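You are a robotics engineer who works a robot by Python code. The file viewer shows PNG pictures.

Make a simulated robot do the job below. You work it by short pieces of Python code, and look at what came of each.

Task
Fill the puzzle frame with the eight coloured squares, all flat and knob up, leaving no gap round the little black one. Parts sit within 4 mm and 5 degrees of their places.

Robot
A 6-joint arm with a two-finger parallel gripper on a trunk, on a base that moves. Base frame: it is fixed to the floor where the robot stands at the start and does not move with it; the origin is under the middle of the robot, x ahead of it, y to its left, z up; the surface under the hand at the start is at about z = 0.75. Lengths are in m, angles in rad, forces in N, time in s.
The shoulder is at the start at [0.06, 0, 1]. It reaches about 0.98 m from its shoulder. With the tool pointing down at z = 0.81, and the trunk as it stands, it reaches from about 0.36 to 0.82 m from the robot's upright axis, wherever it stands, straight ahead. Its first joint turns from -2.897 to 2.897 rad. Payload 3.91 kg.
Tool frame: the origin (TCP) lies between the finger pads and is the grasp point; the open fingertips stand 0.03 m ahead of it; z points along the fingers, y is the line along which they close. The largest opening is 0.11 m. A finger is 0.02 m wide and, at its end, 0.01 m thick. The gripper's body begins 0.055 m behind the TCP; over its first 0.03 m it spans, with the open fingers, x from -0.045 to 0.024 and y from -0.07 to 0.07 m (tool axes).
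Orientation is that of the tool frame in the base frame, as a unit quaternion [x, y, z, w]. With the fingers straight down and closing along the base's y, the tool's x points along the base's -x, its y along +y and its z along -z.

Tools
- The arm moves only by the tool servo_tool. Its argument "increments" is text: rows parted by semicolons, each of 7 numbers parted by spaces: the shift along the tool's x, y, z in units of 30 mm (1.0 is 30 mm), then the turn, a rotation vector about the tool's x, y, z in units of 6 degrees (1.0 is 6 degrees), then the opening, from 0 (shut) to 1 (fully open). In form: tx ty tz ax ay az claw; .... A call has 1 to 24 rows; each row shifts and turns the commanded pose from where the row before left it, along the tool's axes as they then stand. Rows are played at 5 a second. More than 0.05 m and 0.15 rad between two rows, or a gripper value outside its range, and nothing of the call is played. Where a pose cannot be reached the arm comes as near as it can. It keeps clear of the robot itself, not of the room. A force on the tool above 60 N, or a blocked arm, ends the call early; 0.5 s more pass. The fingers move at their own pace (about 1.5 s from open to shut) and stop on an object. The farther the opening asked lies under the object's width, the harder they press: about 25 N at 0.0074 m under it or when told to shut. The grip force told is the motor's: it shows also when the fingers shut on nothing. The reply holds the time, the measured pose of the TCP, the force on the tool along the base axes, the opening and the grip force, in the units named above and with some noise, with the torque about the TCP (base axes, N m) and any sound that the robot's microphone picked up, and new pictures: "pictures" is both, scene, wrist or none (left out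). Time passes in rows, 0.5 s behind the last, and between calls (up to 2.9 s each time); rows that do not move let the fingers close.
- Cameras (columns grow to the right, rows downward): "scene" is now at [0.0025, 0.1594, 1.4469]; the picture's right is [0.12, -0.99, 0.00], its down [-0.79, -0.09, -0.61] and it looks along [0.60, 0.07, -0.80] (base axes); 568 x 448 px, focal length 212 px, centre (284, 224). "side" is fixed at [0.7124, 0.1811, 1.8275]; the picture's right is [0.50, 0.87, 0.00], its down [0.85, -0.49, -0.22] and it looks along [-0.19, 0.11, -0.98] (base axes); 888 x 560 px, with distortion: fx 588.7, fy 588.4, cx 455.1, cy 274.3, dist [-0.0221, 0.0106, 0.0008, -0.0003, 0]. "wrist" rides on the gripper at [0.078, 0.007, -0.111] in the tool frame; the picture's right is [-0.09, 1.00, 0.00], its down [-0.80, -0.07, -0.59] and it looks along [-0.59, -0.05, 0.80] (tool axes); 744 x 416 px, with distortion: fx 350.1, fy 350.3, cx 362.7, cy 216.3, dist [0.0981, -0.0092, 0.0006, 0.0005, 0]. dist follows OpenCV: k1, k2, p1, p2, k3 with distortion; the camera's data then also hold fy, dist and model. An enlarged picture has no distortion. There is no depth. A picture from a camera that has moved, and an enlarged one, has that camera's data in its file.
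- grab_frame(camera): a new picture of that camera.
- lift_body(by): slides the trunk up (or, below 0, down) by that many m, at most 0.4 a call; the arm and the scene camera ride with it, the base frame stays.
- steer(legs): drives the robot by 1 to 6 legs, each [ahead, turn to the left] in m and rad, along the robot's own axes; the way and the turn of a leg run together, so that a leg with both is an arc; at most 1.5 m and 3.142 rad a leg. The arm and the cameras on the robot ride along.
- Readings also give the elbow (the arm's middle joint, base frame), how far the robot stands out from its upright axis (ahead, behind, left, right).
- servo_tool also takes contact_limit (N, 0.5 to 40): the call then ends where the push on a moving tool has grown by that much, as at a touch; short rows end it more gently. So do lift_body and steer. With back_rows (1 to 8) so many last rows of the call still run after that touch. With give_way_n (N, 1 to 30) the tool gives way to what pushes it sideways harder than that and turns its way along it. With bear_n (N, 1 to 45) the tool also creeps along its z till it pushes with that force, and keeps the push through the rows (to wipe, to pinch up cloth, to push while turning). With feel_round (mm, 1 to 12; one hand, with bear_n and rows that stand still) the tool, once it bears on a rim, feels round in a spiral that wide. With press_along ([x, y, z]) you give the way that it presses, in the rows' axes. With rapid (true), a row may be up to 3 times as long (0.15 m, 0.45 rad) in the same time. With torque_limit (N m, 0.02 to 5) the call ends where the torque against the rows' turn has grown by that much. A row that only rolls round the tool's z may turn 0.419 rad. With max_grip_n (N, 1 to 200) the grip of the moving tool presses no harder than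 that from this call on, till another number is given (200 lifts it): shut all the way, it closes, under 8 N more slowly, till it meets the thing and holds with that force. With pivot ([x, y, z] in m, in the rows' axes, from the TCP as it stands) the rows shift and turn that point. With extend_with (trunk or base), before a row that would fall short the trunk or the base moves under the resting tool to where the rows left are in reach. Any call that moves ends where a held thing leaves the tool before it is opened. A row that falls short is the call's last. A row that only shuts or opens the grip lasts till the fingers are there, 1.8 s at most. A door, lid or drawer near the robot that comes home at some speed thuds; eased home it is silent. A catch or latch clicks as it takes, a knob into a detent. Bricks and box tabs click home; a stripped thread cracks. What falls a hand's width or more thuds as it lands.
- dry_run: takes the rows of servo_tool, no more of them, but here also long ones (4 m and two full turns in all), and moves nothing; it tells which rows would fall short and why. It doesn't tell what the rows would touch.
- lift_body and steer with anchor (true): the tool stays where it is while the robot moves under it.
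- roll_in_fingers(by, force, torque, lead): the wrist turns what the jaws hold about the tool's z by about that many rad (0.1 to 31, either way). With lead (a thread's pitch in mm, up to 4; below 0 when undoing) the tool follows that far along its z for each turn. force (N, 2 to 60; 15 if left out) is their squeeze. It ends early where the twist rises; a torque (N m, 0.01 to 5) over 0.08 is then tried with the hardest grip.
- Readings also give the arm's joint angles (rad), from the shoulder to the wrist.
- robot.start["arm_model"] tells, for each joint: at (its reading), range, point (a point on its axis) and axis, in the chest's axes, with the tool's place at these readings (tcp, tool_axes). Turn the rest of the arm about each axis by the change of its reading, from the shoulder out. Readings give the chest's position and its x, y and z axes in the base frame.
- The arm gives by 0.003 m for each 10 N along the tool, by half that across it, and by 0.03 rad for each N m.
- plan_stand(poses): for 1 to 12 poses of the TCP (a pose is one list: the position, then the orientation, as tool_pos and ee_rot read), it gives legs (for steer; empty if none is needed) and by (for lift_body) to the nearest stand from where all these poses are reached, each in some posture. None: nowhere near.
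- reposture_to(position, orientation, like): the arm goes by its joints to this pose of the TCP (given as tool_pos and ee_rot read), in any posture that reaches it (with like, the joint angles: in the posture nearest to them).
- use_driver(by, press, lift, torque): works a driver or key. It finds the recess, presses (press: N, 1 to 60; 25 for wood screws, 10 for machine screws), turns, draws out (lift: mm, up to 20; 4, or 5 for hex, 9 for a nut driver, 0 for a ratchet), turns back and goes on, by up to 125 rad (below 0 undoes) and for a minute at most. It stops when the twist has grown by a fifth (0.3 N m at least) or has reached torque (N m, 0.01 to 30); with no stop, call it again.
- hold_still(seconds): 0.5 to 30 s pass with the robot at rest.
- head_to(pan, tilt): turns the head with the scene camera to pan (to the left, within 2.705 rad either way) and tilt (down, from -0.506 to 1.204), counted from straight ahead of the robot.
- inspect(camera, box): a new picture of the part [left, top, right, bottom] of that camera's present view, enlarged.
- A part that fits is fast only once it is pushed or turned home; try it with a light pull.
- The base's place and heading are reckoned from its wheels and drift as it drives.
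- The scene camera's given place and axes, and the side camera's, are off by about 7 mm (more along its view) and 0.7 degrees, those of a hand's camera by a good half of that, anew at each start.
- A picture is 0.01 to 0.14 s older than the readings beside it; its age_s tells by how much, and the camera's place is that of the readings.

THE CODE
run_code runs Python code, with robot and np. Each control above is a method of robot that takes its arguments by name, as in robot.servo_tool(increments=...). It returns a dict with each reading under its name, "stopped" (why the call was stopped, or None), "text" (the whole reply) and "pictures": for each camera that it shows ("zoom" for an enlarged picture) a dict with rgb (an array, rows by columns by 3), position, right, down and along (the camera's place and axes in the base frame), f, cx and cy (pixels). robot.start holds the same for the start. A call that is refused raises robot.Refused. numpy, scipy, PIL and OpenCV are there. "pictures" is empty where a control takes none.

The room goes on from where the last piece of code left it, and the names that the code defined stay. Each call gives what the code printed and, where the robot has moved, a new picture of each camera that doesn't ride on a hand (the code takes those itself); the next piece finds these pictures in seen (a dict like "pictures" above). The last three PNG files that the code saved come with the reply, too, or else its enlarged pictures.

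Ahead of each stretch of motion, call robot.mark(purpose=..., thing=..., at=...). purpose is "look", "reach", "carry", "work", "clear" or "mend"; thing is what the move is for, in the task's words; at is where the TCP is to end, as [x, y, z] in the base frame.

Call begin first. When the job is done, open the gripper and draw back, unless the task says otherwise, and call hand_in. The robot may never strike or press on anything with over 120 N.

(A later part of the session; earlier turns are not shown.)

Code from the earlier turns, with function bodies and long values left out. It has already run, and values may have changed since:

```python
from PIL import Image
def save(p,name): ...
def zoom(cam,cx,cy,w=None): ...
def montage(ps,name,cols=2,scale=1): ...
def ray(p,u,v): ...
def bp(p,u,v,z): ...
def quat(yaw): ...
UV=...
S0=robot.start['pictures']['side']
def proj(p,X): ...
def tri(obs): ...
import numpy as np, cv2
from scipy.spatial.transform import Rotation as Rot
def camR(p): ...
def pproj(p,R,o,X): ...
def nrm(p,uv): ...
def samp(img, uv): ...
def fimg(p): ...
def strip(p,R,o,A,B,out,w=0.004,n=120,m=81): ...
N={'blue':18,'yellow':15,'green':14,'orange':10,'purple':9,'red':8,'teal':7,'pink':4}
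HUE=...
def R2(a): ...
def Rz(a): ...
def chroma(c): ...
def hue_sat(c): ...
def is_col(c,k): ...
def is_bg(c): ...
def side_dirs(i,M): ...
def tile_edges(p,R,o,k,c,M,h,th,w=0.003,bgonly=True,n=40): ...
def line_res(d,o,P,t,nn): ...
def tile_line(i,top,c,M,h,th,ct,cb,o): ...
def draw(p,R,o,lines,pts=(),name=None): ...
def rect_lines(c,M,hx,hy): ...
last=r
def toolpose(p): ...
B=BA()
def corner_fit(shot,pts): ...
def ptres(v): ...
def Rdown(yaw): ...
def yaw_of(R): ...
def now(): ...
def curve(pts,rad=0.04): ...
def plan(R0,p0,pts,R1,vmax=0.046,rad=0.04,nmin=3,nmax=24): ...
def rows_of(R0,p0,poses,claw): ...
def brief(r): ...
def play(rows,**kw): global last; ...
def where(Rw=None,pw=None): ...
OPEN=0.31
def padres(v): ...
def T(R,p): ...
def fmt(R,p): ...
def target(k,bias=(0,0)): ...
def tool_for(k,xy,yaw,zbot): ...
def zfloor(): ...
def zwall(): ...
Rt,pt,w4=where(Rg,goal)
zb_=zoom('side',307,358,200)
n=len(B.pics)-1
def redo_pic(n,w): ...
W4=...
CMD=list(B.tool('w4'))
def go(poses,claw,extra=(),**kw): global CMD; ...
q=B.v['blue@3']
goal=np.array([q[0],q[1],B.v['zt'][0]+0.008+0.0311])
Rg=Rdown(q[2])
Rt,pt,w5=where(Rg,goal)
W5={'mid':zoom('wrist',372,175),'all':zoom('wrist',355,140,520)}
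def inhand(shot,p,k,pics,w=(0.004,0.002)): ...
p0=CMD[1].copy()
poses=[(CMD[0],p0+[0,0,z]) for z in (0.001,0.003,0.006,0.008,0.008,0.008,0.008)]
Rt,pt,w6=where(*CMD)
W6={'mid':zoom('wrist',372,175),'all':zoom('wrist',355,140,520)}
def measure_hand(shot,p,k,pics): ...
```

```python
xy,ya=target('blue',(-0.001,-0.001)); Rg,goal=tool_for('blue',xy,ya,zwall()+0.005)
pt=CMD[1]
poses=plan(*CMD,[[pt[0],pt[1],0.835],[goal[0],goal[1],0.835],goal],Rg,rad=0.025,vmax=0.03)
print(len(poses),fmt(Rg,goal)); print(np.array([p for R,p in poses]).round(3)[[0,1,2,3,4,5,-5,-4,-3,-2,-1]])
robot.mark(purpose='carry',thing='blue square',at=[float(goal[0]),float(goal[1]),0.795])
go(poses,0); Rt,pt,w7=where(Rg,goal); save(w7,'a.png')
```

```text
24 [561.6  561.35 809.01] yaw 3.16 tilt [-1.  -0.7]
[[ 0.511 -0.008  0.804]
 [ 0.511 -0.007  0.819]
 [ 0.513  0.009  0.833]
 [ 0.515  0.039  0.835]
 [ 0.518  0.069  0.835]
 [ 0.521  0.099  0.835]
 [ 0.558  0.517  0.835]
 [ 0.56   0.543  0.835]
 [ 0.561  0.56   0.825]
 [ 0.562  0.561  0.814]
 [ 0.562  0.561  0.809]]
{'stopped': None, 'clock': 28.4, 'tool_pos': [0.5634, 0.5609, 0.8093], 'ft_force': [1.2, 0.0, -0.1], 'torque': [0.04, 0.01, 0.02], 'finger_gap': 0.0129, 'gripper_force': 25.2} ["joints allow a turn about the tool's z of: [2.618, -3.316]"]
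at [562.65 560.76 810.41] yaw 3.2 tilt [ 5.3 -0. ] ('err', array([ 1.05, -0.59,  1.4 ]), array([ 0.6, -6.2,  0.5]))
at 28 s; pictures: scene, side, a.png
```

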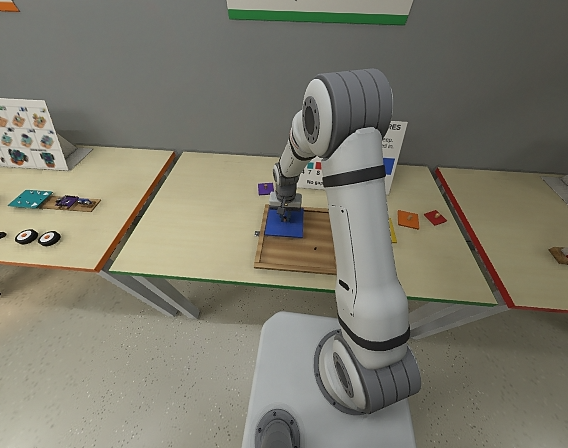

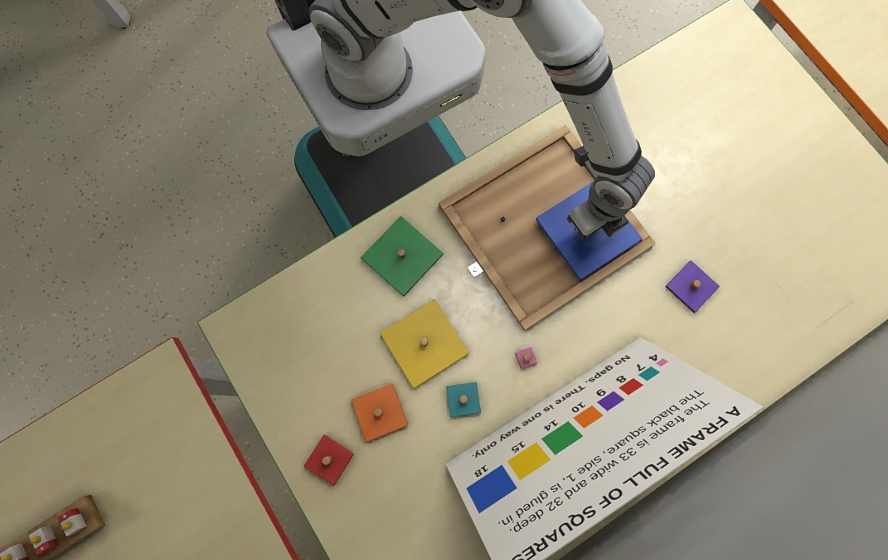

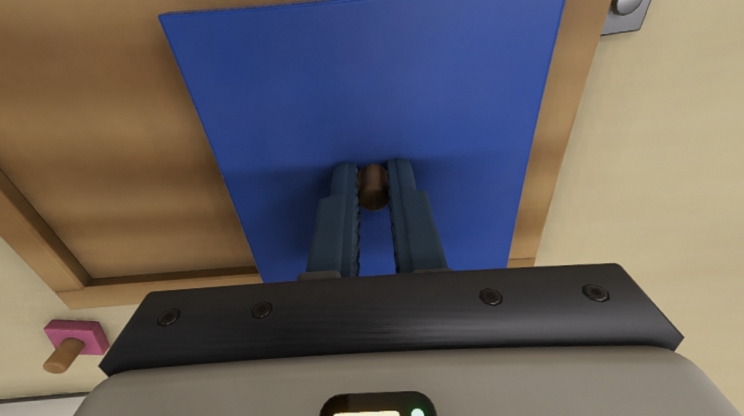

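```python
lib5 = r'''
_tile=BA.tile; _deps=BA.deps
def tile2(s,key,v=None,shot=None): return _tile(s,key,v,s.cur if '@hand' in key else shot)
def deps2(s,ob):
    d=_deps(s,ob)
    return d|{'s_'+s.cur} if '@hand' in ob['key'] else d
BA.tile=tile2; BA.deps=deps2
def drop_hand():
    B.obs=[ob for ob in B.obs if '@hand' not in ob['key']]
    for s_,p_,ks in B.pics:
        for k in [k for k in ks if '@hand' in k]: ks.remove(k)
def zoom_at(shot,full,X,w):
    R,o=B.cam(shot); u,v=pproj(full,R,o,np.array(X,float))[0]
    return zoom('side' if shot=='side' else 'wrist',u,v,w)
def in_frame(c,M=None):
    q=B.v['frame']; d=R2(-q[2])@(c[:2]-q[:2]); 
    return d if M is None else (d,np.arctan2(M[1,0],M[0,0])-q[2])
def nominal(k):
    u,v=UV[k]; U=B.v['u'][0]; return np.array([(v-16)*U,(u-16.5)*U])
def status(key):
    c,M,h,th=B.tile(key); d,a=in_frame(c,M); a=(a+np.pi/4)%(np.pi/2)-np.pi/4; e=d-nominal(key.split('@')[0])
    print(key,'off place (far,left) mm',(e*1e3).round(2),'deg',np.degrees(a).round(2),'above floor',((c[2]-th-zfloor())*1e3).round(2),'tilt',(M[:2,2]*1e3).round(1)); return e,a,c[2]-th-zfloor()
def fit_new(first,free,ws=(0.004,0.002,0.002)):
    for w in ws:
        for n in range(first,len(B.pics)): redo_pic(n,w)
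        B.solve(free=free,verbose=False)
def rep_new(first):
    for n in range(first,len(B.pics)):
        print(' pic',n,B.pics[n][0],' '.join('%s%d%s(%+.2f,%+.2f)'%(ob['key'][:3],ob['i'],ob['kind'][0],*(B.ores(ob,B.v,{})[0]*1e3)) for ob in B.obs if ob['pic']==n))
'''
open('lib5.py','w').write(lib5); exec(lib5)
drop_hand(); B.cur='w7'; B.add_shot('w7','wrist',w7,sig=[0.001]*3+[0.002]*3)
first=len(B.pics)
B.pics.append(('w7',zoom('wrist',150,220,300),['frame','pink']))
B.pics.append(('w7',zoom('wrist',520,140,500),['frame','blue@hand']))
B.pics.append(('w7',zoom('wrist',240,140,480),['frame','blue@hand']))
B.pics.append(('side',zoom('side',592,228,180),['blue@hand']))
fit_new(first,['s_w7','blue@hand']); B.solve(); rep_new(first)
B.show(['zt','th','fz','he','s_w7','blue@hand','frame']); print(fmt(*B.tool('w7')),'| cmd',fmt(*CMD)); status('blue@hand')
montage([B.overlay(n) for n in range(first,len(B.pics))],'a.png')
```

```text
obs 329 median 0.24 >3: 1 extra [ 0.1  0.1 -0.3  0.3  0.   0.  -0.  -0.3  0.3 -0.  -0.  -0.1]
 pic 44 w7 fra0f(-0.04,+0.03) fra3o(+0.02,+0.02) fra3f(-0.04,-0.02)
 pic 45 w7 fra1o(+0.01,+0.02) blu1t(+0.01,-0.01) blu3t(-0.05,+0.03)
 pic 46 w7 fra0f(+0.02,+0.05) fra3o(-0.01,+0.04) fra3f(-0.06,-0.02) blu3t(+0.01,+0.01)
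 pic 47 side 
zt [751.07] +- [1.18]
th [8.12] +- [0.85]
fz [ 5.36 13.92] +- [0.88 0.87]
he [ 7.05 -3.69 -4.53  2.45 -3.95  1.58] +- [0.27 0.21 0.61 1.08 1.16 0.83]
s_w7 [-0.59 -0.92 -0.86 -0.29  0.55  0.18] +- [0.61 0.66 0.49 1.75 1.63 1.45]
blue@hand [ 0.    0.11 30.81  0.39 -2.51  3.42] +- [2.   0.34 0.68 9.43 2.88 1.72]
frame [510.11 499.94  58.62] +- [0.61 0.59 1.28]
[562.06 559.83 809.55] yaw 3.21 tilt [ 4.7 -0.3] | cmd [561.6  561.35 809.01] yaw 3.16 tilt [-1.  -0.7]
blue@hand off place (far,left) mm [-0.44 -3.1 ] deg 0.04 above floor 14.19 tilt [-7.2 -0.2]
at 28 s; pictures: a.png
```

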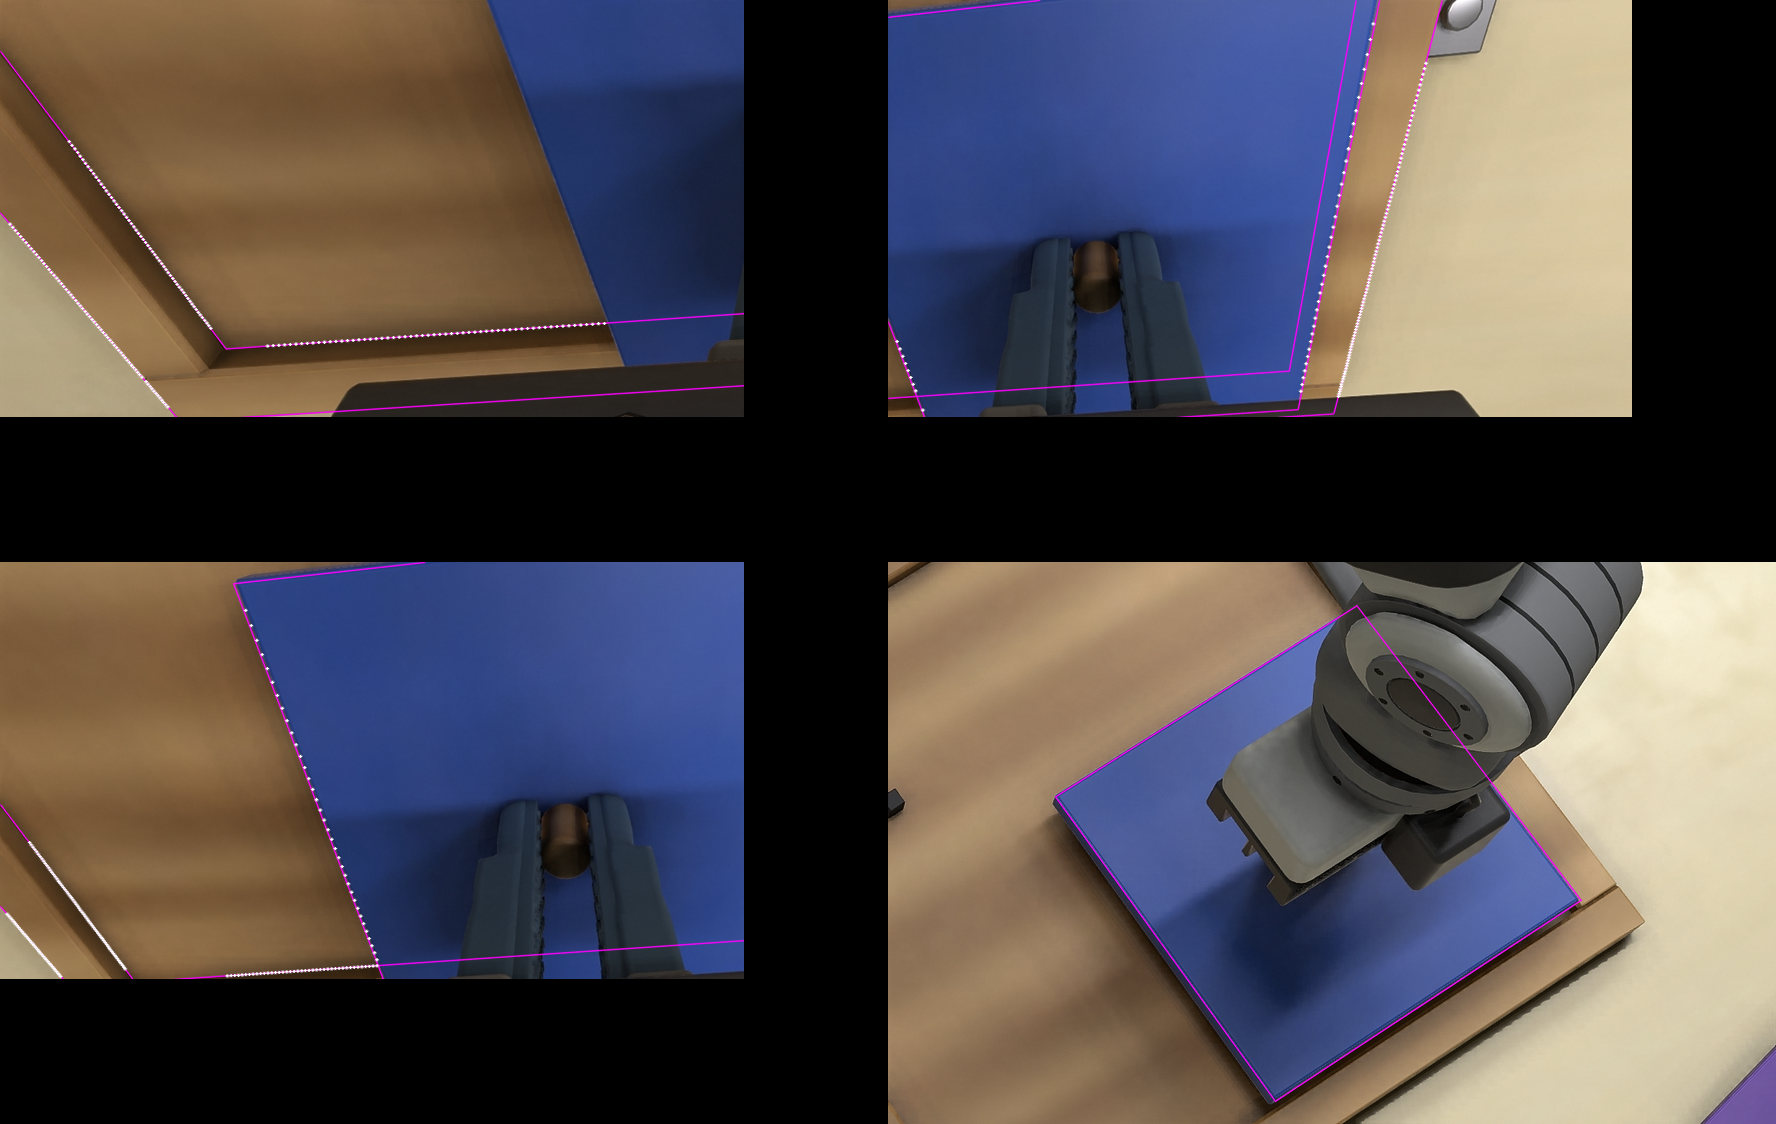

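```python
lib6 = r'''
def is_col(c,k):
    h=hue_sat(c); a,b=HUE[k]; hh=np.where(h[:,0]>b+90,h[:,0]-360,h[:,0])
    smin={'yellow':0.55,'orange':0.55,'blue':0.38,'pink':0.22,'purple':0.28}.get(k,0.33)
    return (hh>a-4)&(hh<b+4)&(h[:,1]>smin)&(h[:,2]>0.15)
def is_bg(c):
    h=hue_sat(c); return (h[:,0]>12)&(h[:,0]<70)&(h[:,1]<0.78)&(h[:,1]>0.1)&(h[:,2]>0.12)
def tile_edges(p,R,o,k,c,M,h,th,w=0.003,bgonly=True,n=60):
    out=[]
    for i in range(4):
        nn,t=side_dirs(i,M); e=c+nn*h
        facing=(o-e)@nn/abs((o-e)@M[:,2]); top=facing<0.0
        e=e-M[:,2]*(0.0007 if top else th-0.0005); L=h-max(0.003,0.08*h)
        if ((np.array([e-t*L,e+t*L])-o)@R[:,2]).min()<0.02: continue
        S,s,uv,ok=strip(p,R,o,e-t*L,e+t*L,nn,w=w,n=n,m=61)
        co=S[:,-6:].mean(1)
        cin=samp(fimg(p),pproj(p,R,o,(c+nn*(h-0.004))+np.linspace(-L,L,n)[:,None]*t))
        other=is_bg(co)
        for k2 in N:
            if k2!=k and top: other|=is_col(co,k2)
        good=ok&is_col(cin,k)&other&(np.linalg.norm(chroma(cin)-chroma(co),axis=1)>0.3)
        pts=[]
        for j in np.where(good)[0]:
            a=chroma(cin[j]); b=chroma(co[j]); q=(chroma(S[j])-b)@(a-b)/((a-b)@(a-b))
            thr=0.5 if top else 0.4
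            idx=np.where((q[:-1]>=thr)&(q[1:]<thr))[0]
            if len(idx)==0: continue
            m=idx[-1]; f=(q[m]-thr)/(q[m]-q[m+1]); pts.append(uv[j,m]*(1-f)+uv[j,m+1]*f)
        if len(pts)>=6: out.append((i,top,np.array(pts),facing))
    return out
'''
open('lib6.py','w').write(lib6); exec(lib6)
fit_new(first,['s_w7','blue@hand'],ws=(0.002,0.0015,0.0012)); B.solve(); rep_new(first)
B.show(['s_w7','blue@hand','frame']); print(fmt(*B.tool('w7')),'| cmd',fmt(*CMD)); e,a,hz=status('blue@hand')
```

```text
obs 333 median 0.24 >3: 1 extra [ 0.1  0.1 -0.3  0.3  0.   0.  -0.  -0.3  0.3 -0.  -0.  -0.1]
 pic 44 w7 fra0f(-0.07,+0.04) fra3o(+0.01,+0.03) fra3f(-0.05,+0.01)
 pic 45 w7 fra1o(-0.00,+0.03) blu1t(+0.02,-0.03) blu3t(-0.11,+0.07)
 pic 46 w7 fra0f(+0.00,+0.08) fra3o(-0.01,+0.05) fra3f(-0.06,-0.01) blu3t(+0.03,-0.02)
 pic 47 side blu0b(+0.45,+0.13) blu1t(+0.01,+0.08) blu2t(-0.05,+0.12) blu3b(+0.18,+0.21)
s_w7 [-0.58 -0.97 -0.81  0.19  0.63 -0.04] +- [0.61 0.65 0.49 1.63 1.61 1.34]
blue@hand [ 0.55 -0.14 30.81  7.53 -2.78  2.9 ] +- [0.41 0.2  0.68 5.41 2.64 1.54]
frame [510.09 499.96  58.68] +- [0.6  0.59 1.27]
[562.07 559.79 809.6 ] yaw 3.19 tilt [4.6 0.2] | cmd [561.6  561.35 809.01] yaw 3.16 tilt [-1.  -0.7]
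blue@hand off place (far,left) mm [-0.98 -3.43] deg -0.0 above floor 14.25 tilt [-7.  -7.9]
at 28 s; pictures: none, as the robot has not moved
```

```python
def rel(steps,dyaw=0.0):
    """steps: (far,left,up) in m from CMD, in the frame's axes"""
    Q=Rz(B.v['frame'][2]); R1=Rz(dyaw)@CMD[0]
    return [(R1,CMD[1]+Q@np.array(s)) for s in steps]
poses=rel([(0,0.0018,-0.0045),(0,0.0024,-0.009),(0.0003,0.0027,-0.013),(0.0013,0.0037,-0.014),(0.0013,0.0037,-0.0144)])
robot.mark(purpose='carry',thing='blue square',at=[float(x) for x in poses[-1][1]])
go(poses,0,contact_limit=6)
SH=[7]
def look_held(k,others=(),wz=None,show=True,sidew=None):
    SH[0]+=1; nm='w%d'%SH[0]; Rt,pt,p=now(); key=k+'@hand'
    drop_hand(); B.cur=nm; B.add_shot(nm,'wrist',p,sig=[0.001]*3+[0.002]*3); first=len(B.pics)
    keys=['frame','black',key]+list(others)
    for x,y,w in wz or [(150,150,330),(560,140,400),(360,110,400)]: B.pics.append((nm,zoom('wrist',x,y,w),list(keys)))
    c=B.tile(key)[0]
    B.pics.append(('side',zoom_at('side',S0,c,sidew or max(148,N[k]*10)),[key]))
    fit_new(first,['s_'+nm,key],ws=(0.003,0.002,0.0012)); rep_new(first)
    B.show(['s_'+nm,key]); print(fmt(*B.tool(nm)),'| cmd',fmt(*CMD))
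    if show: montage([B.overlay(n) for n in range(first,len(B.pics))],'a.png')
    return status(key)
e,a,hz=look_held('blue')
```

```text
{'stopped': None, 'clock': 29.8, 'tool_pos': [0.5633, 0.5643, 0.7954], 'ft_force': [-1.5, -2.0, 3.8], 'torque': [0.06, 0.06, 0.05], 'finger_gap': 0.0129, 'gripper_force': 25.4} ["joints allow a turn about the tool's z of: [2.618, -3.316]"]
 pic 48 w8 blu3t(+0.02,-0.02)
 pic 49 w8 fra1o(-0.02,-0.01) blu1t(+0.02,+0.00)
 pic 50 w8 blu1t(+0.02,-0.00) blu2b(-0.05,+0.03) blu3t(+0.01,-0.01)
 pic 51 side blu0b(-0.39,-0.28) blu1t(-0.08,+0.08) blu2t(-0.09,+0.02) blu3b(+0.17,+0.06)
s_w8 [-0.15 -0.73 -0.14  0.12 -0.09 -0.81] +- [0.39 0.38 0.72 1.93 1.83 1.33]
blue@hand [4.800e-01 1.000e-02 3.063e+01 5.090e+00 2.500e+00 3.830e+00] +- [0.34 0.19 0.11 5.33 2.19 1.03]
[563.28 562.7  797.92] yaw 3.24 tilt [ 3.3 -3.1] | cmd [562.68 565.12 794.61] yaw 3.16 tilt [-1.  -0.7]
blue@hand off place (far,left) mm [ 0.43 -0.54] deg 0.1 above floor 2.75 tilt [-0.5 -1.9]
at 30 s; pictures: scene, side, a.png
```

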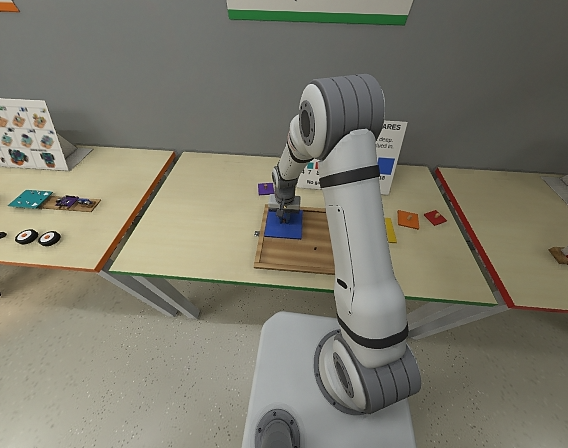

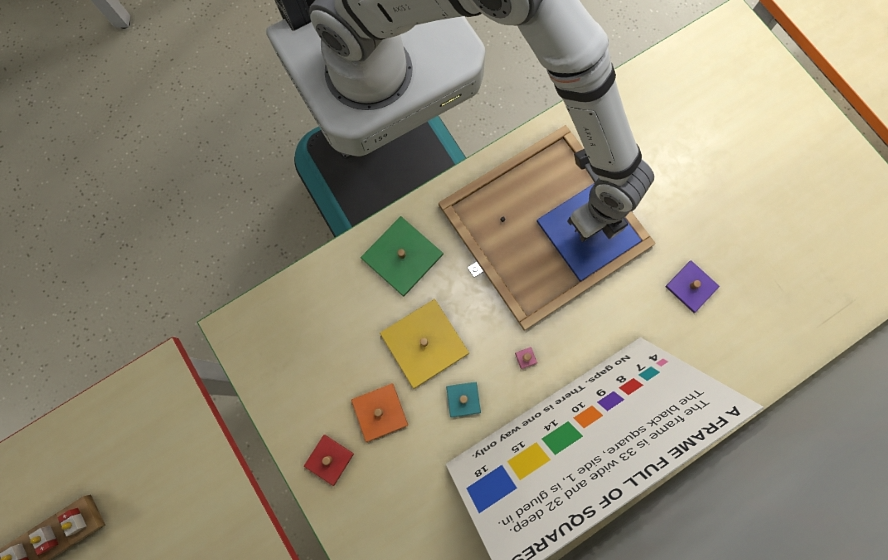

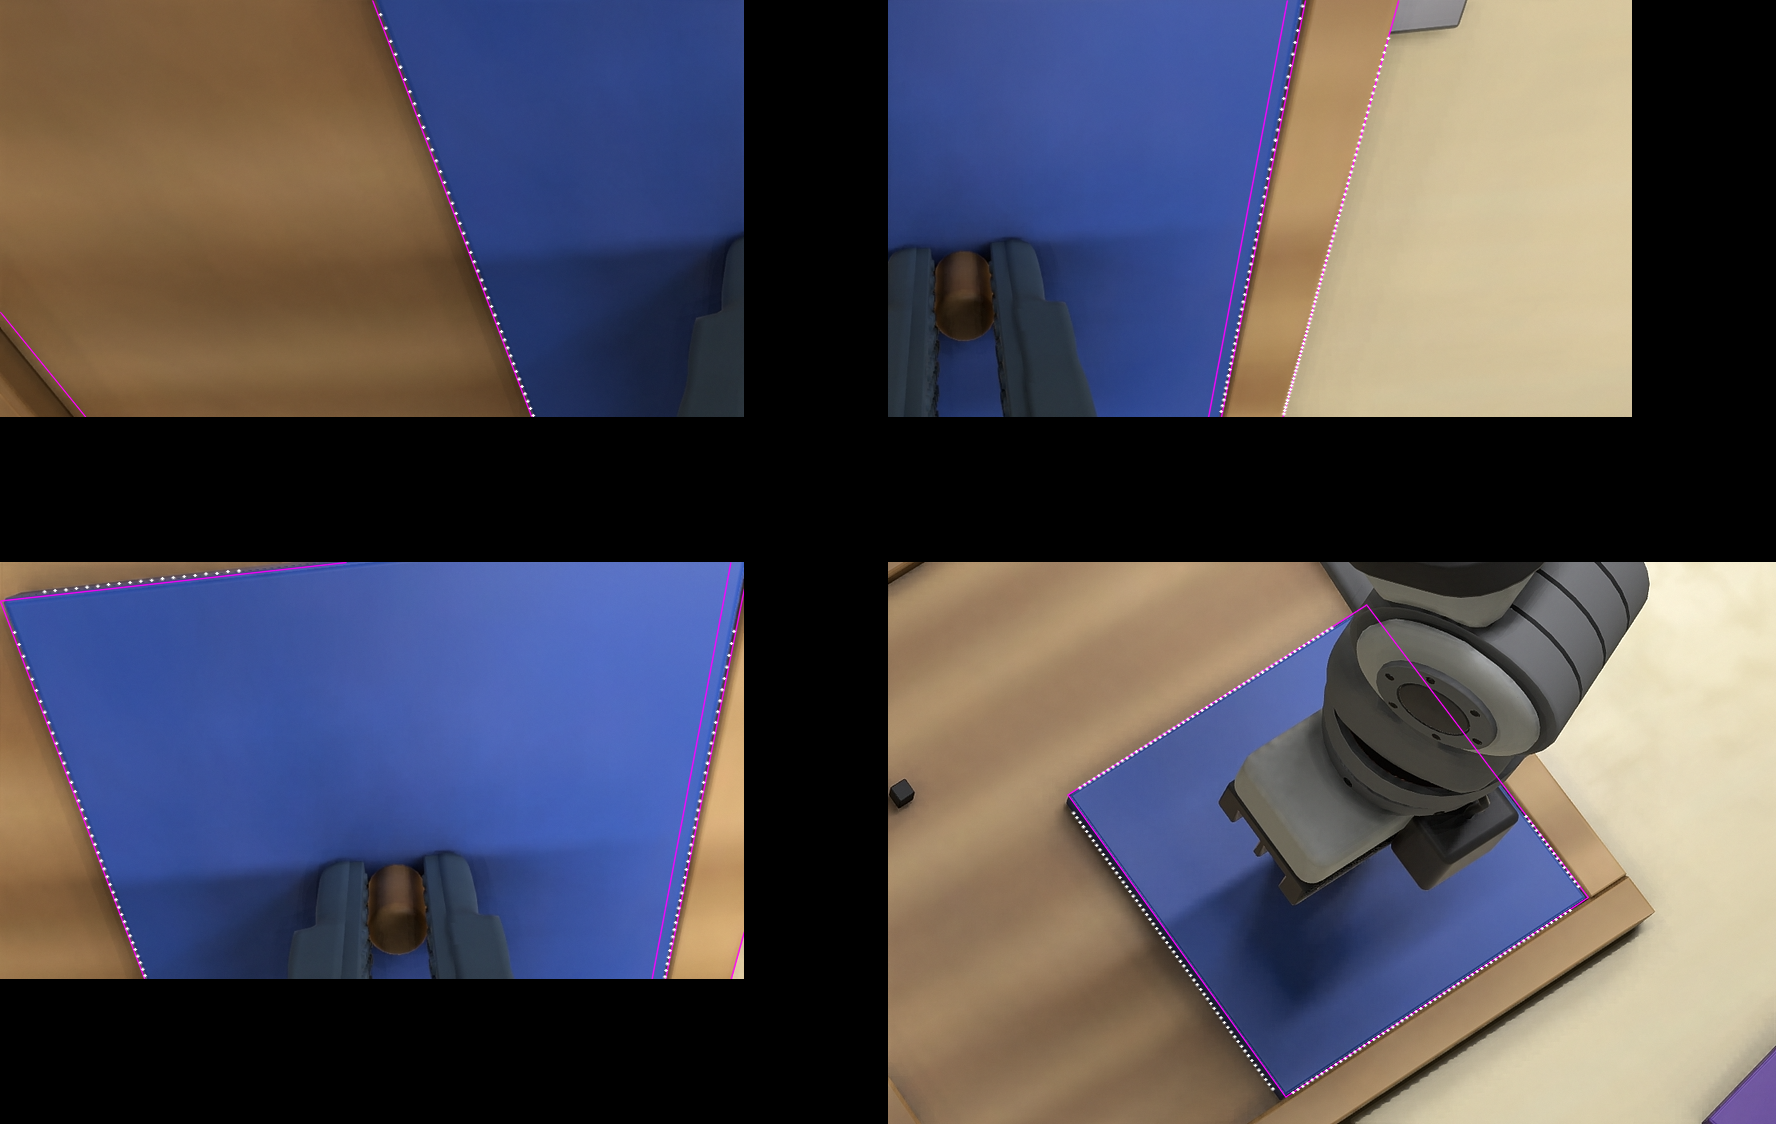

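```python
first=48
B.pics.append(('w8',zoom('wrist',130,270,260),['frame','pink']))
def both_readings(nm):
    sh=B.shots[nm]; Rr=Rot.from_quat(last['ee_rot']).as_matrix()
    m=np.r_[(np.array(last['tool_pos'])-sh['pt'])/2,Rot.from_matrix(Rr@sh['Rt'].T).as_rotvec()/2]
    B.prior['s_'+nm]=(m,np.array([0.0009]*3+[0.0015]*3)); B.v['s_'+nm]=m.copy()
both_readings('w8')
fit_new(first,['s_w8','blue@hand'],ws=(0.005,0.003,0.002,0.0012)); rep_new(first)
B.show(['s_w8','blue@hand']); print(fmt(*B.tool('w8')),'| cmd',fmt(*CMD)); status('blue@hand')
montage([B.overlay(len(B.pics)-1),zoom('wrist',545,60),zoom('wrist',520,200),zoom('side',625,245)],'a.png')
```

```text
pic 48 w8 fra3f(-0.09,-0.08) blu3t(+0.02,-0.03)
 pic 49 w8 fra1o(-0.07,-0.10) blu1t(+0.07,-0.01)
 pic 50 w8 blu1t(+0.06,-0.01) blu2b(-0.11,-0.07) blu3t(+0.02,-0.02)
 pic 51 side blu0b(-0.21,-0.10) blu1t(-0.12,+0.01) blu2t(-0.10,+0.09) blu3b(+0.26,+0.13)
 pic 52 w8 fra0o(+0.06,+0.05) fra0f(+0.02,-0.00) fra3o(+0.02,+0.01) fra3f(-0.11,-0.08) pin1b(+0.30,+0.31) pin2b(+0.32,+0.32) pin3t(+0.24,+0.24)
s_w8 [-0.41 -0.09 -1.67  2.05 -0.24 -0.59] +- [0.22 0.19 0.17 1.18 1.13 0.86]
blue@hand [ 0.53 -0.09 30.64  7.35  2.98  3.44] +- [0.22 0.18 0.11 4.9  2.18 0.99]
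[563.01 563.34 796.39] yaw 3.25 tilt [ 3.4 -1.1] | cmd [562.68 565.12 794.61] yaw 3.16 tilt [-1.  -0.7]
blue@hand off place (far,left) mm [0.14 0.07] deg 0.09 above floor 1.21 tilt [-0. -6.]
at 30 s; pictures: a.png
```

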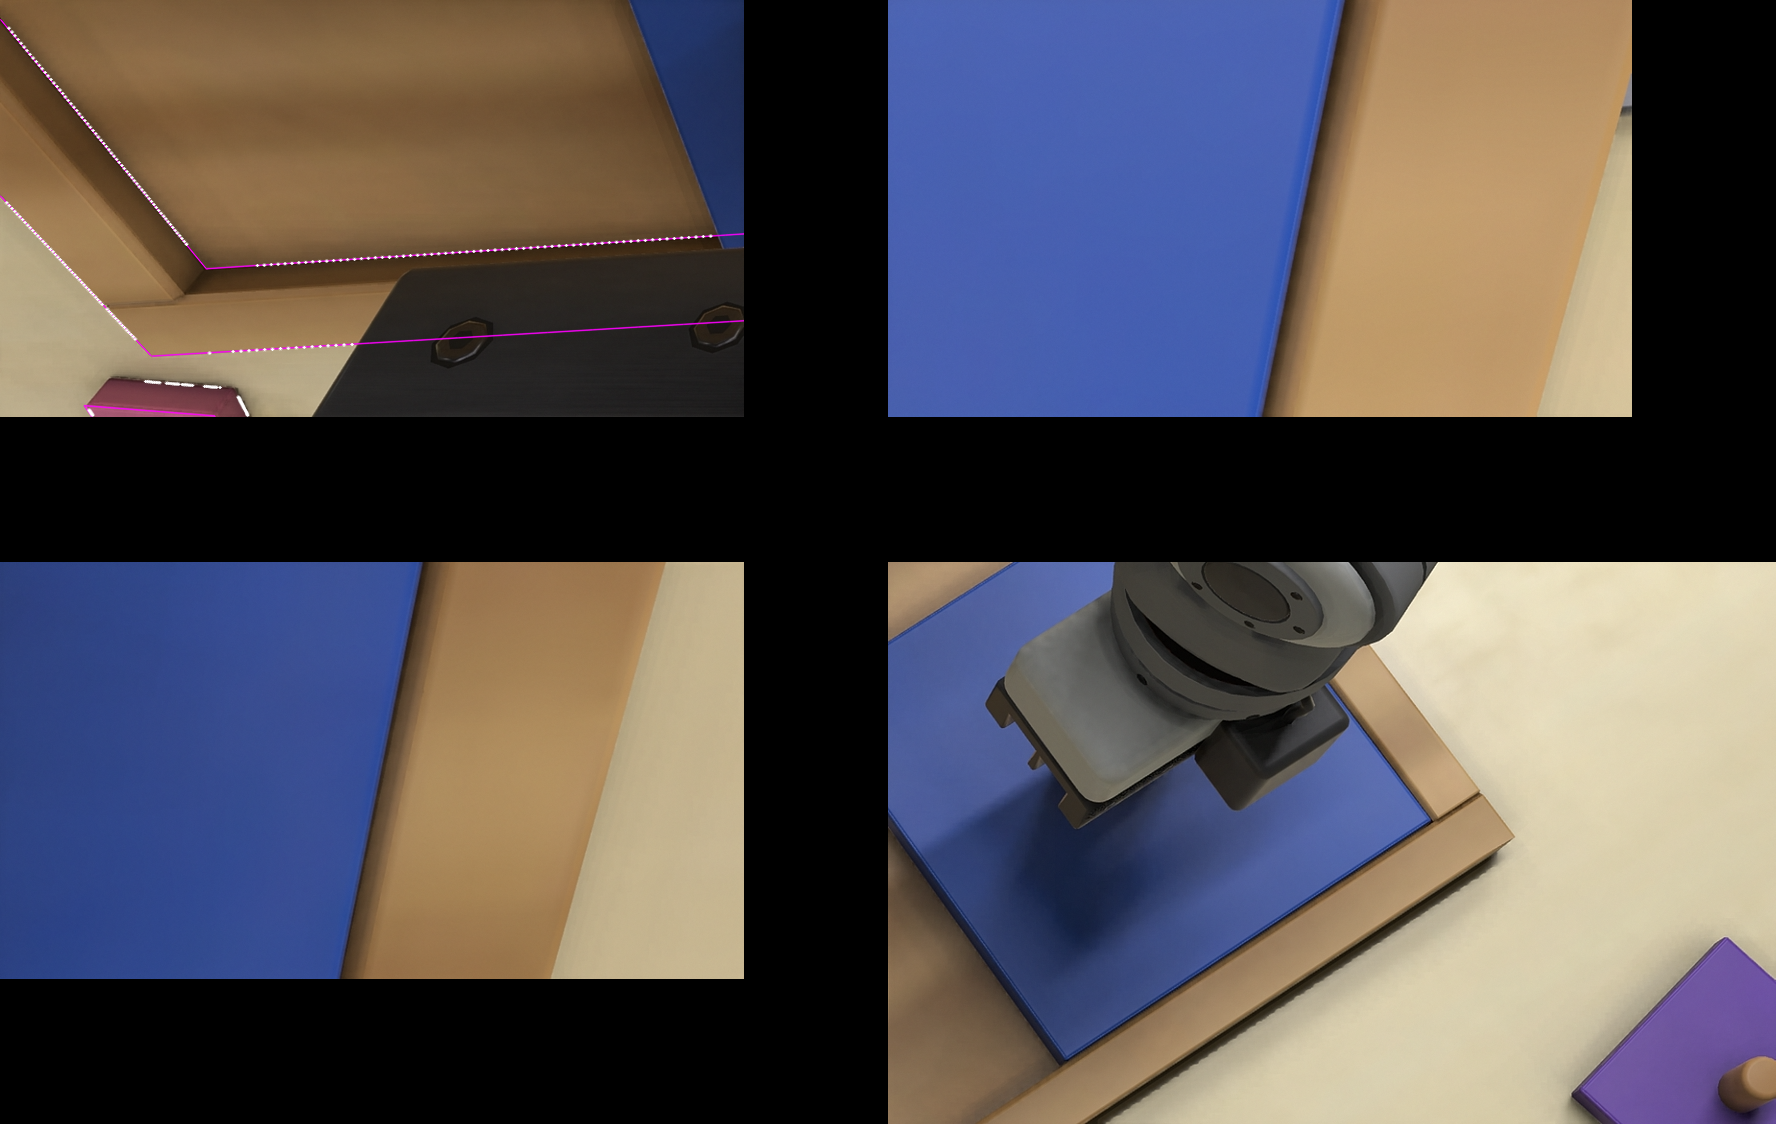

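```python
CMD[1]=CMD[1]+np.array([0.0005,-0.0016,0.0003])
def release_and_reach(kprev,k,key=None,yawoff=0.0):
    q=B.v[key or k]; goal=np.array([q[0],q[1],B.v['zt'][0]+0.008+0.0312]); Rg=Rdown(q[2]+yawoff); p0=CMD[1].copy()
    up=[(CMD[0],p0),(CMD[0],p0+[0,0,0.006]),(CMD[0],p0+[0,0,0.02])]
    mid=plan(CMD[0],up[-1][1],[[p0[0],p0[1],0.84],[q[0],q[1],0.84],[q[0],q[1],0.813]],Rg,rad=0.03,vmax=0.045)
    # keep flowing: drop the slow first and last steps of the middle part
    mid=mid[1:-1] if len(mid)>5 else mid[:-1]
    down=[(Rg,np.array([q[0],q[1],z])) for z in (0.809,0.799,0.793,goal[2])]
    poses=up+mid+down
    print(len(poses)+1,'rows'); 
    return poses,goal,Rg
poses,goal,Rg=release_and_reach('blue','yellow'); print(np.array([p for R,p in poses]).round(3))
print(robot.dry_run(increments='; '.join(rows_of(*CMD,poses,OPEN)))['text'])
```

```text
19 rows
[[0.563 0.564 0.795]
 [0.563 0.564 0.801]
 [0.563 0.564 0.815]
 [0.564 0.55  0.837]
 [0.567 0.517 0.84 ]
 [0.57  0.474 0.84 ]
 [0.574 0.432 0.84 ]
 [0.577 0.389 0.84 ]
 [0.581 0.346 0.84 ]
 [0.584 0.303 0.84 ]
 [0.588 0.26  0.84 ]
 [0.591 0.222 0.84 ]
 [0.593 0.195 0.835]
 [0.594 0.189 0.819]
 [0.594 0.189 0.809]
 [0.594 0.189 0.799]
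 [0.594 0.189 0.793]
 [0.594 0.189 0.79 ]]
every row is in reach
at 30 s; pictures: scene, side
```

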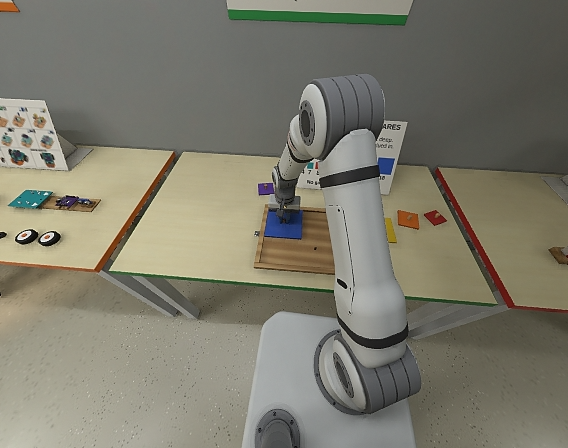

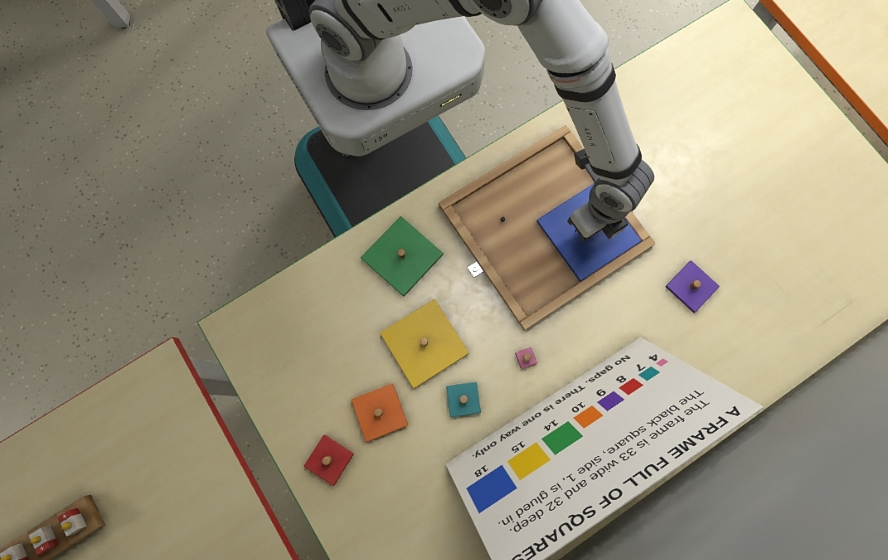

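```python
def release(k,up=0.027):
    p0=CMD[1].copy(); poses=[(CMD[0],p0+[0,0,z]) for z in (0,0.007,0.019,up)]
    robot.mark(purpose='clear',thing=k+' square',at=[float(x) for x in poses[-1][1]])
    return go(poses,OPEN)
def reach(k,key=None,yawoff=0.0,zc=0.838):
    q=B.v[key or k]; goal=np.array([q[0],q[1],B.v['zt'][0]+0.008+0.0312]); Rg=Rdown(q[2]+yawoff); p0=CMD[1].copy()
    d=q[:2]-p0[:2]; d=d/np.linalg.norm(d)
    mid=plan(CMD[0],p0,[[p0[0]+0.03*d[0],p0[1]+0.03*d[1],zc],[q[0],q[1],zc],[q[0],q[1],0.813]],Rg,rad=0.03,vmax=0.045)
    poses=mid[:-1]+[(Rg,np.array([q[0],q[1],z])) for z in (0.809,0.799,0.793,goal[2])]
    t=robot.dry_run(increments='; '.join(rows_of(*CMD,poses,OPEN)))['text']
    if t!='every row is in reach': print(t); return None
    robot.mark(purpose='reach',thing=k+' square',at=[float(x) for x in goal])
    r=go(poses,OPEN,['0 0 0 0 0 0 0'])
    return r
def after_grip(k,yawoff=0.0):
    SH[0]+=1; nm='w%d'%SH[0]; Rt,pt,p=now(); key=k+'@hand'
    drop_hand(); B.cur=nm; B.add_shot(nm,'wrist',p,sig=[0.001]*3+[0.002]*3); both_readings(nm); first=len(B.pics)
    B.add(key,[0,0,0.031,0,0,-yawoff],[0.002,0.0005,0.002,0.006,0.006,0.03])
    B.pics.append((nm,zoom('wrist',365,150,max(200,min(560,N[k]*33))),[key]))
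    fit_new(first,[key],ws=(0.004,0.002,0.0012)); rep_new(first); B.show([key]); print(fmt(*B.tool(nm)),'| cmd',fmt(*CMD))
    return B.overlay(first)
def placed(k,sidew=None):
    key=k+'@in'; xy,ya=target(k); B.add(key,[*xy,ya],[0.003,0.003,0.05]); first=len(B.pics)
    B.pics.append(('side',zoom_at('side',S0,B.tile(key)[0],sidew or max(148,N[k]*10)),[key]))
    fit_new(first,[key],ws=(0.0025,0.0015,0.001)); rep_new(first); status(key)
    return B.overlay(first)
r=release('blue')
if r['stopped'] is None: r=reach('yellow')
montage([after_grip('yellow'),placed('blue')],'a.png')
```

```text
{'stopped': None, 'clock': 31.8, 'tool_pos': [0.5636, 0.5641, 0.8228], 'ft_force': [0.9, 0.3, -0.6], 'torque': [-0.04, -0.04, 0.02], 'finger_gap': 0.0341, 'gripper_force': 0.1} ["joints allow a turn about the tool's z of: [2.618, -3.316]"]
{'stopped': None, 'clock': 36.0, 'tool_pos': [0.594, 0.1871, 0.79], 'ft_force': [-0.2, 0.5, 0.1], 'torque': [-0.05, -0.02, -0.04], 'finger_gap': 0.0127, 'gripper_force': 24.7} ["joints allow a turn about the tool's z of: [3.316, -2.618]"]
 pic 53 w9 yel0t(+0.04,-0.00) yel1t(-0.06,+0.04) yel2b(+0.21,-0.01) yel3t(+0.02,-0.04)
yellow@hand [-2.100e-01  3.000e-02  3.117e+01 -1.940e+00  2.850e+00 -2.370e+00] +- [0.25 0.11 0.2  3.01 2.95 1.49]
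[593.23 187.35 790.09] yaw 2.64 tilt [1.5 2.9] | cmd [593.59 188.51 790.23] yaw 2.60 tilt [0. 0.]
 pic 54 side blu0b(-0.04,+0.00) blu1t(-0.04,+0.08) blu2t(-0.01,+0.01) blu3b(+0.44,-0.21)
blue@in off place (far,left) mm [-0.08  1.12] deg 0.11 above floor 0.0 tilt [0. 0.]
at 36 s; pictures: scene, side, a.png
```

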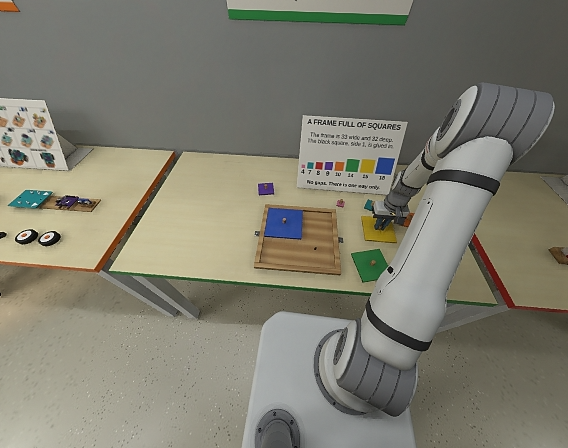

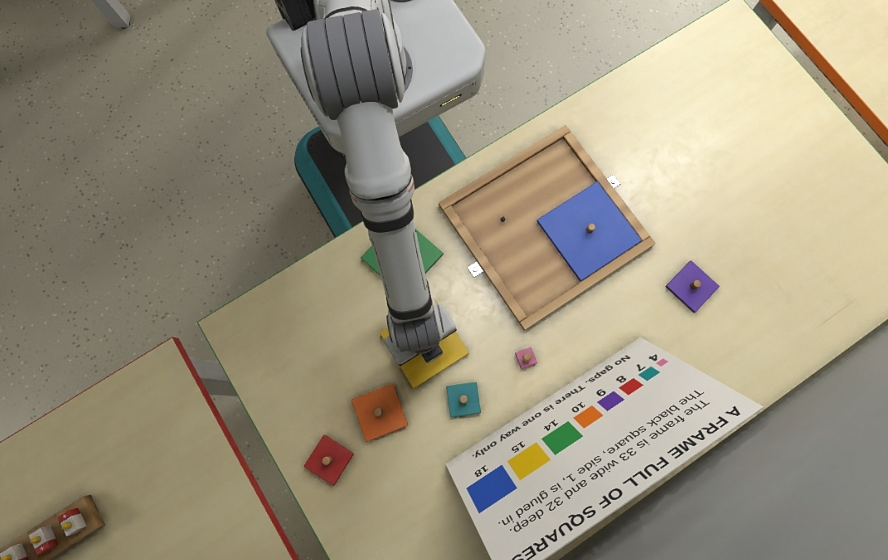

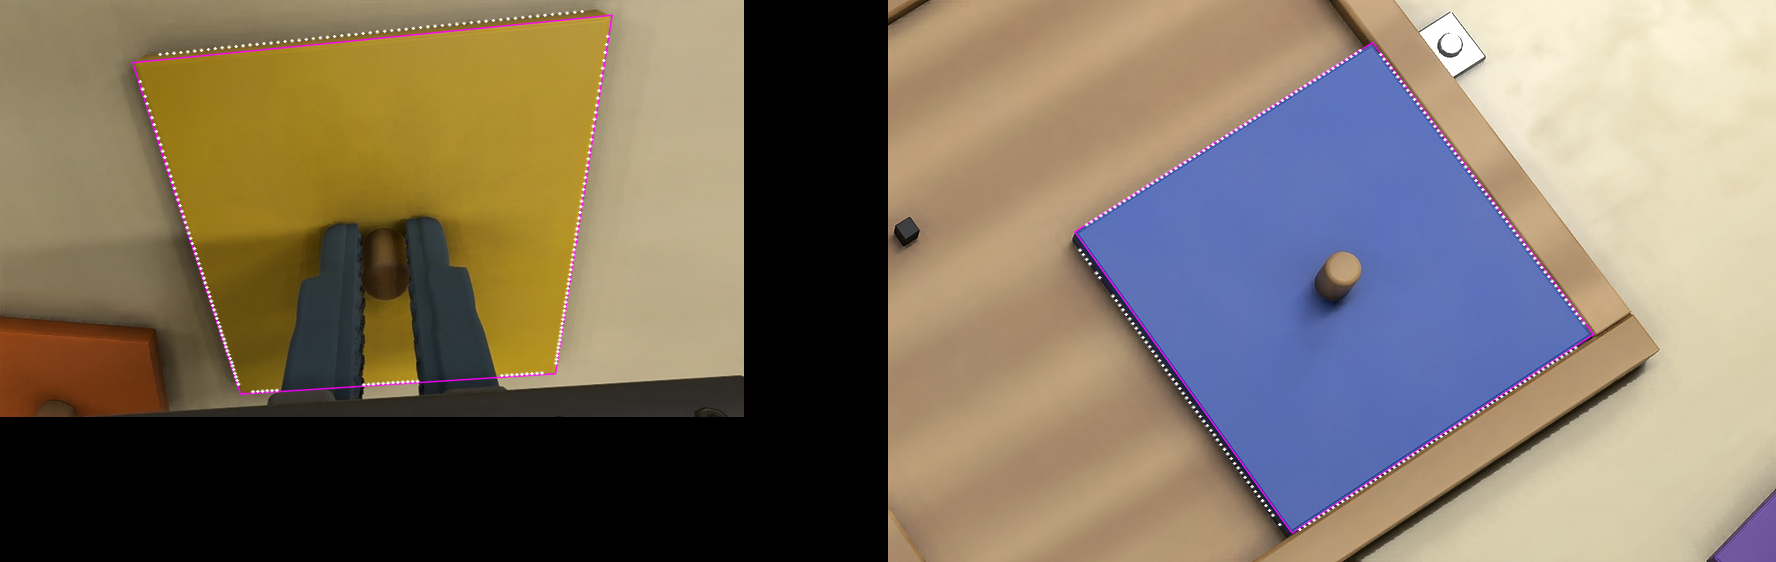

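```python
def scene_shot(keys,zs=((290,232,95),)):
    SH[0]+=1; nm='c%d'%SH[0]; first=len(B.pics)
    ps=[zoom('scene',x,y,w) for x,y,w in zs]
    B.add_shot(nm,'fixed',ps[0]); B.v['s_'+nm]=B.v['s_c1'].copy(); B.prior['s_'+nm]=(B.v['s_c1'].copy(),np.array([0.003]*3+[0.004]*3))
    for p in ps: B.pics.append((nm,p,list(keys)))
    return nm,first
nm,first=scene_shot(['frame','black','blue@in','purple','green','pink'],((290,232,95),(370,255,95),(280,195,95)))
fit_new(first,['s_'+nm],ws=(0.005,0.003,0.002,0.0015)); B.solve(); rep_new(first-1)
B.show(['zt','th','ch','fz','fgap','wall','gap','s_'+nm,'frame']); status('blue@in')
Image.fromarray(cv2.resize(B.pics[first][1]['rgb'],None,fx=2,fy=2,interpolation=cv2.INTER_CUBIC)).save('a.png')
```

```text
obs 369 median 0.25 >3: 1 extra [ 0.1  0.1 -0.3  0.4 -0.  -0.  -0.  -0.3  0.3 -0.   0.  -0.1]
 pic 54 side blu0b(-0.11,-0.06) blu1t(-0.04,+0.06) blu2t(-0.03,-0.01) blu3b(+0.38,-0.28)
 pic 55 c10 fra0o(+0.06,-0.05) fra0f(+0.04,+0.03) fra1o(-0.13,+0.04) fra3o(+0.19,-0.21) bla0t(-0.01,-0.17) bla1b(+0.06,-0.12) bla2b(+0.05,+0.02) bla3t(-0.11,-0.05) blu1t(+0.10,+0.25) blu2b(+0.04,+0.08) blu3t(+0.22,+0.11) pur2b(-0.15,-0.10)
 pic 56 c10 fra3o(+0.06,-0.03) gre0t(-0.17,-0.12) gre1b(-0.19,-0.02) gre2b(-0.66,-0.49) gre3t(-0.05,-0.08)
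 pic 57 c10 fra0o(+0.04,-0.06) fra0f(+0.06,-0.01) fra1o(-0.12,-0.04) blu1t(+0.11,+0.23) blu3t(+0.22,+0.11) pur0t(-0.14,-0.16) pur1t(-0.14,-0.06) pur2b(-0.28,-0.21) pur3t(-0.10,-0.24)
zt [750.27] +- [0.85]
th [9.07] +- [0.4]
ch [0.9  1.39] +- [0.18 0.37]
fz [ 6.21 14.84] +- [0.31 0.36]
fgap [0.1] +- [0.18]
wall [18.13] +- [0.14]
gap [1.21] +- [0.09]
s_c10 [  7.37  -3.84 -10.27 -13.04   0.96   3.88] +- [1.07 1.07 1.14 1.   1.2  1.17]
frame [510.24 500.    58.68] +- [0.51 0.48 1.12]
blue@in off place (far,left) mm [0.05 0.8 ] deg 0.1 above floor 0.0 tilt [0. 0.]
at 36 s; pictures: a.png
```

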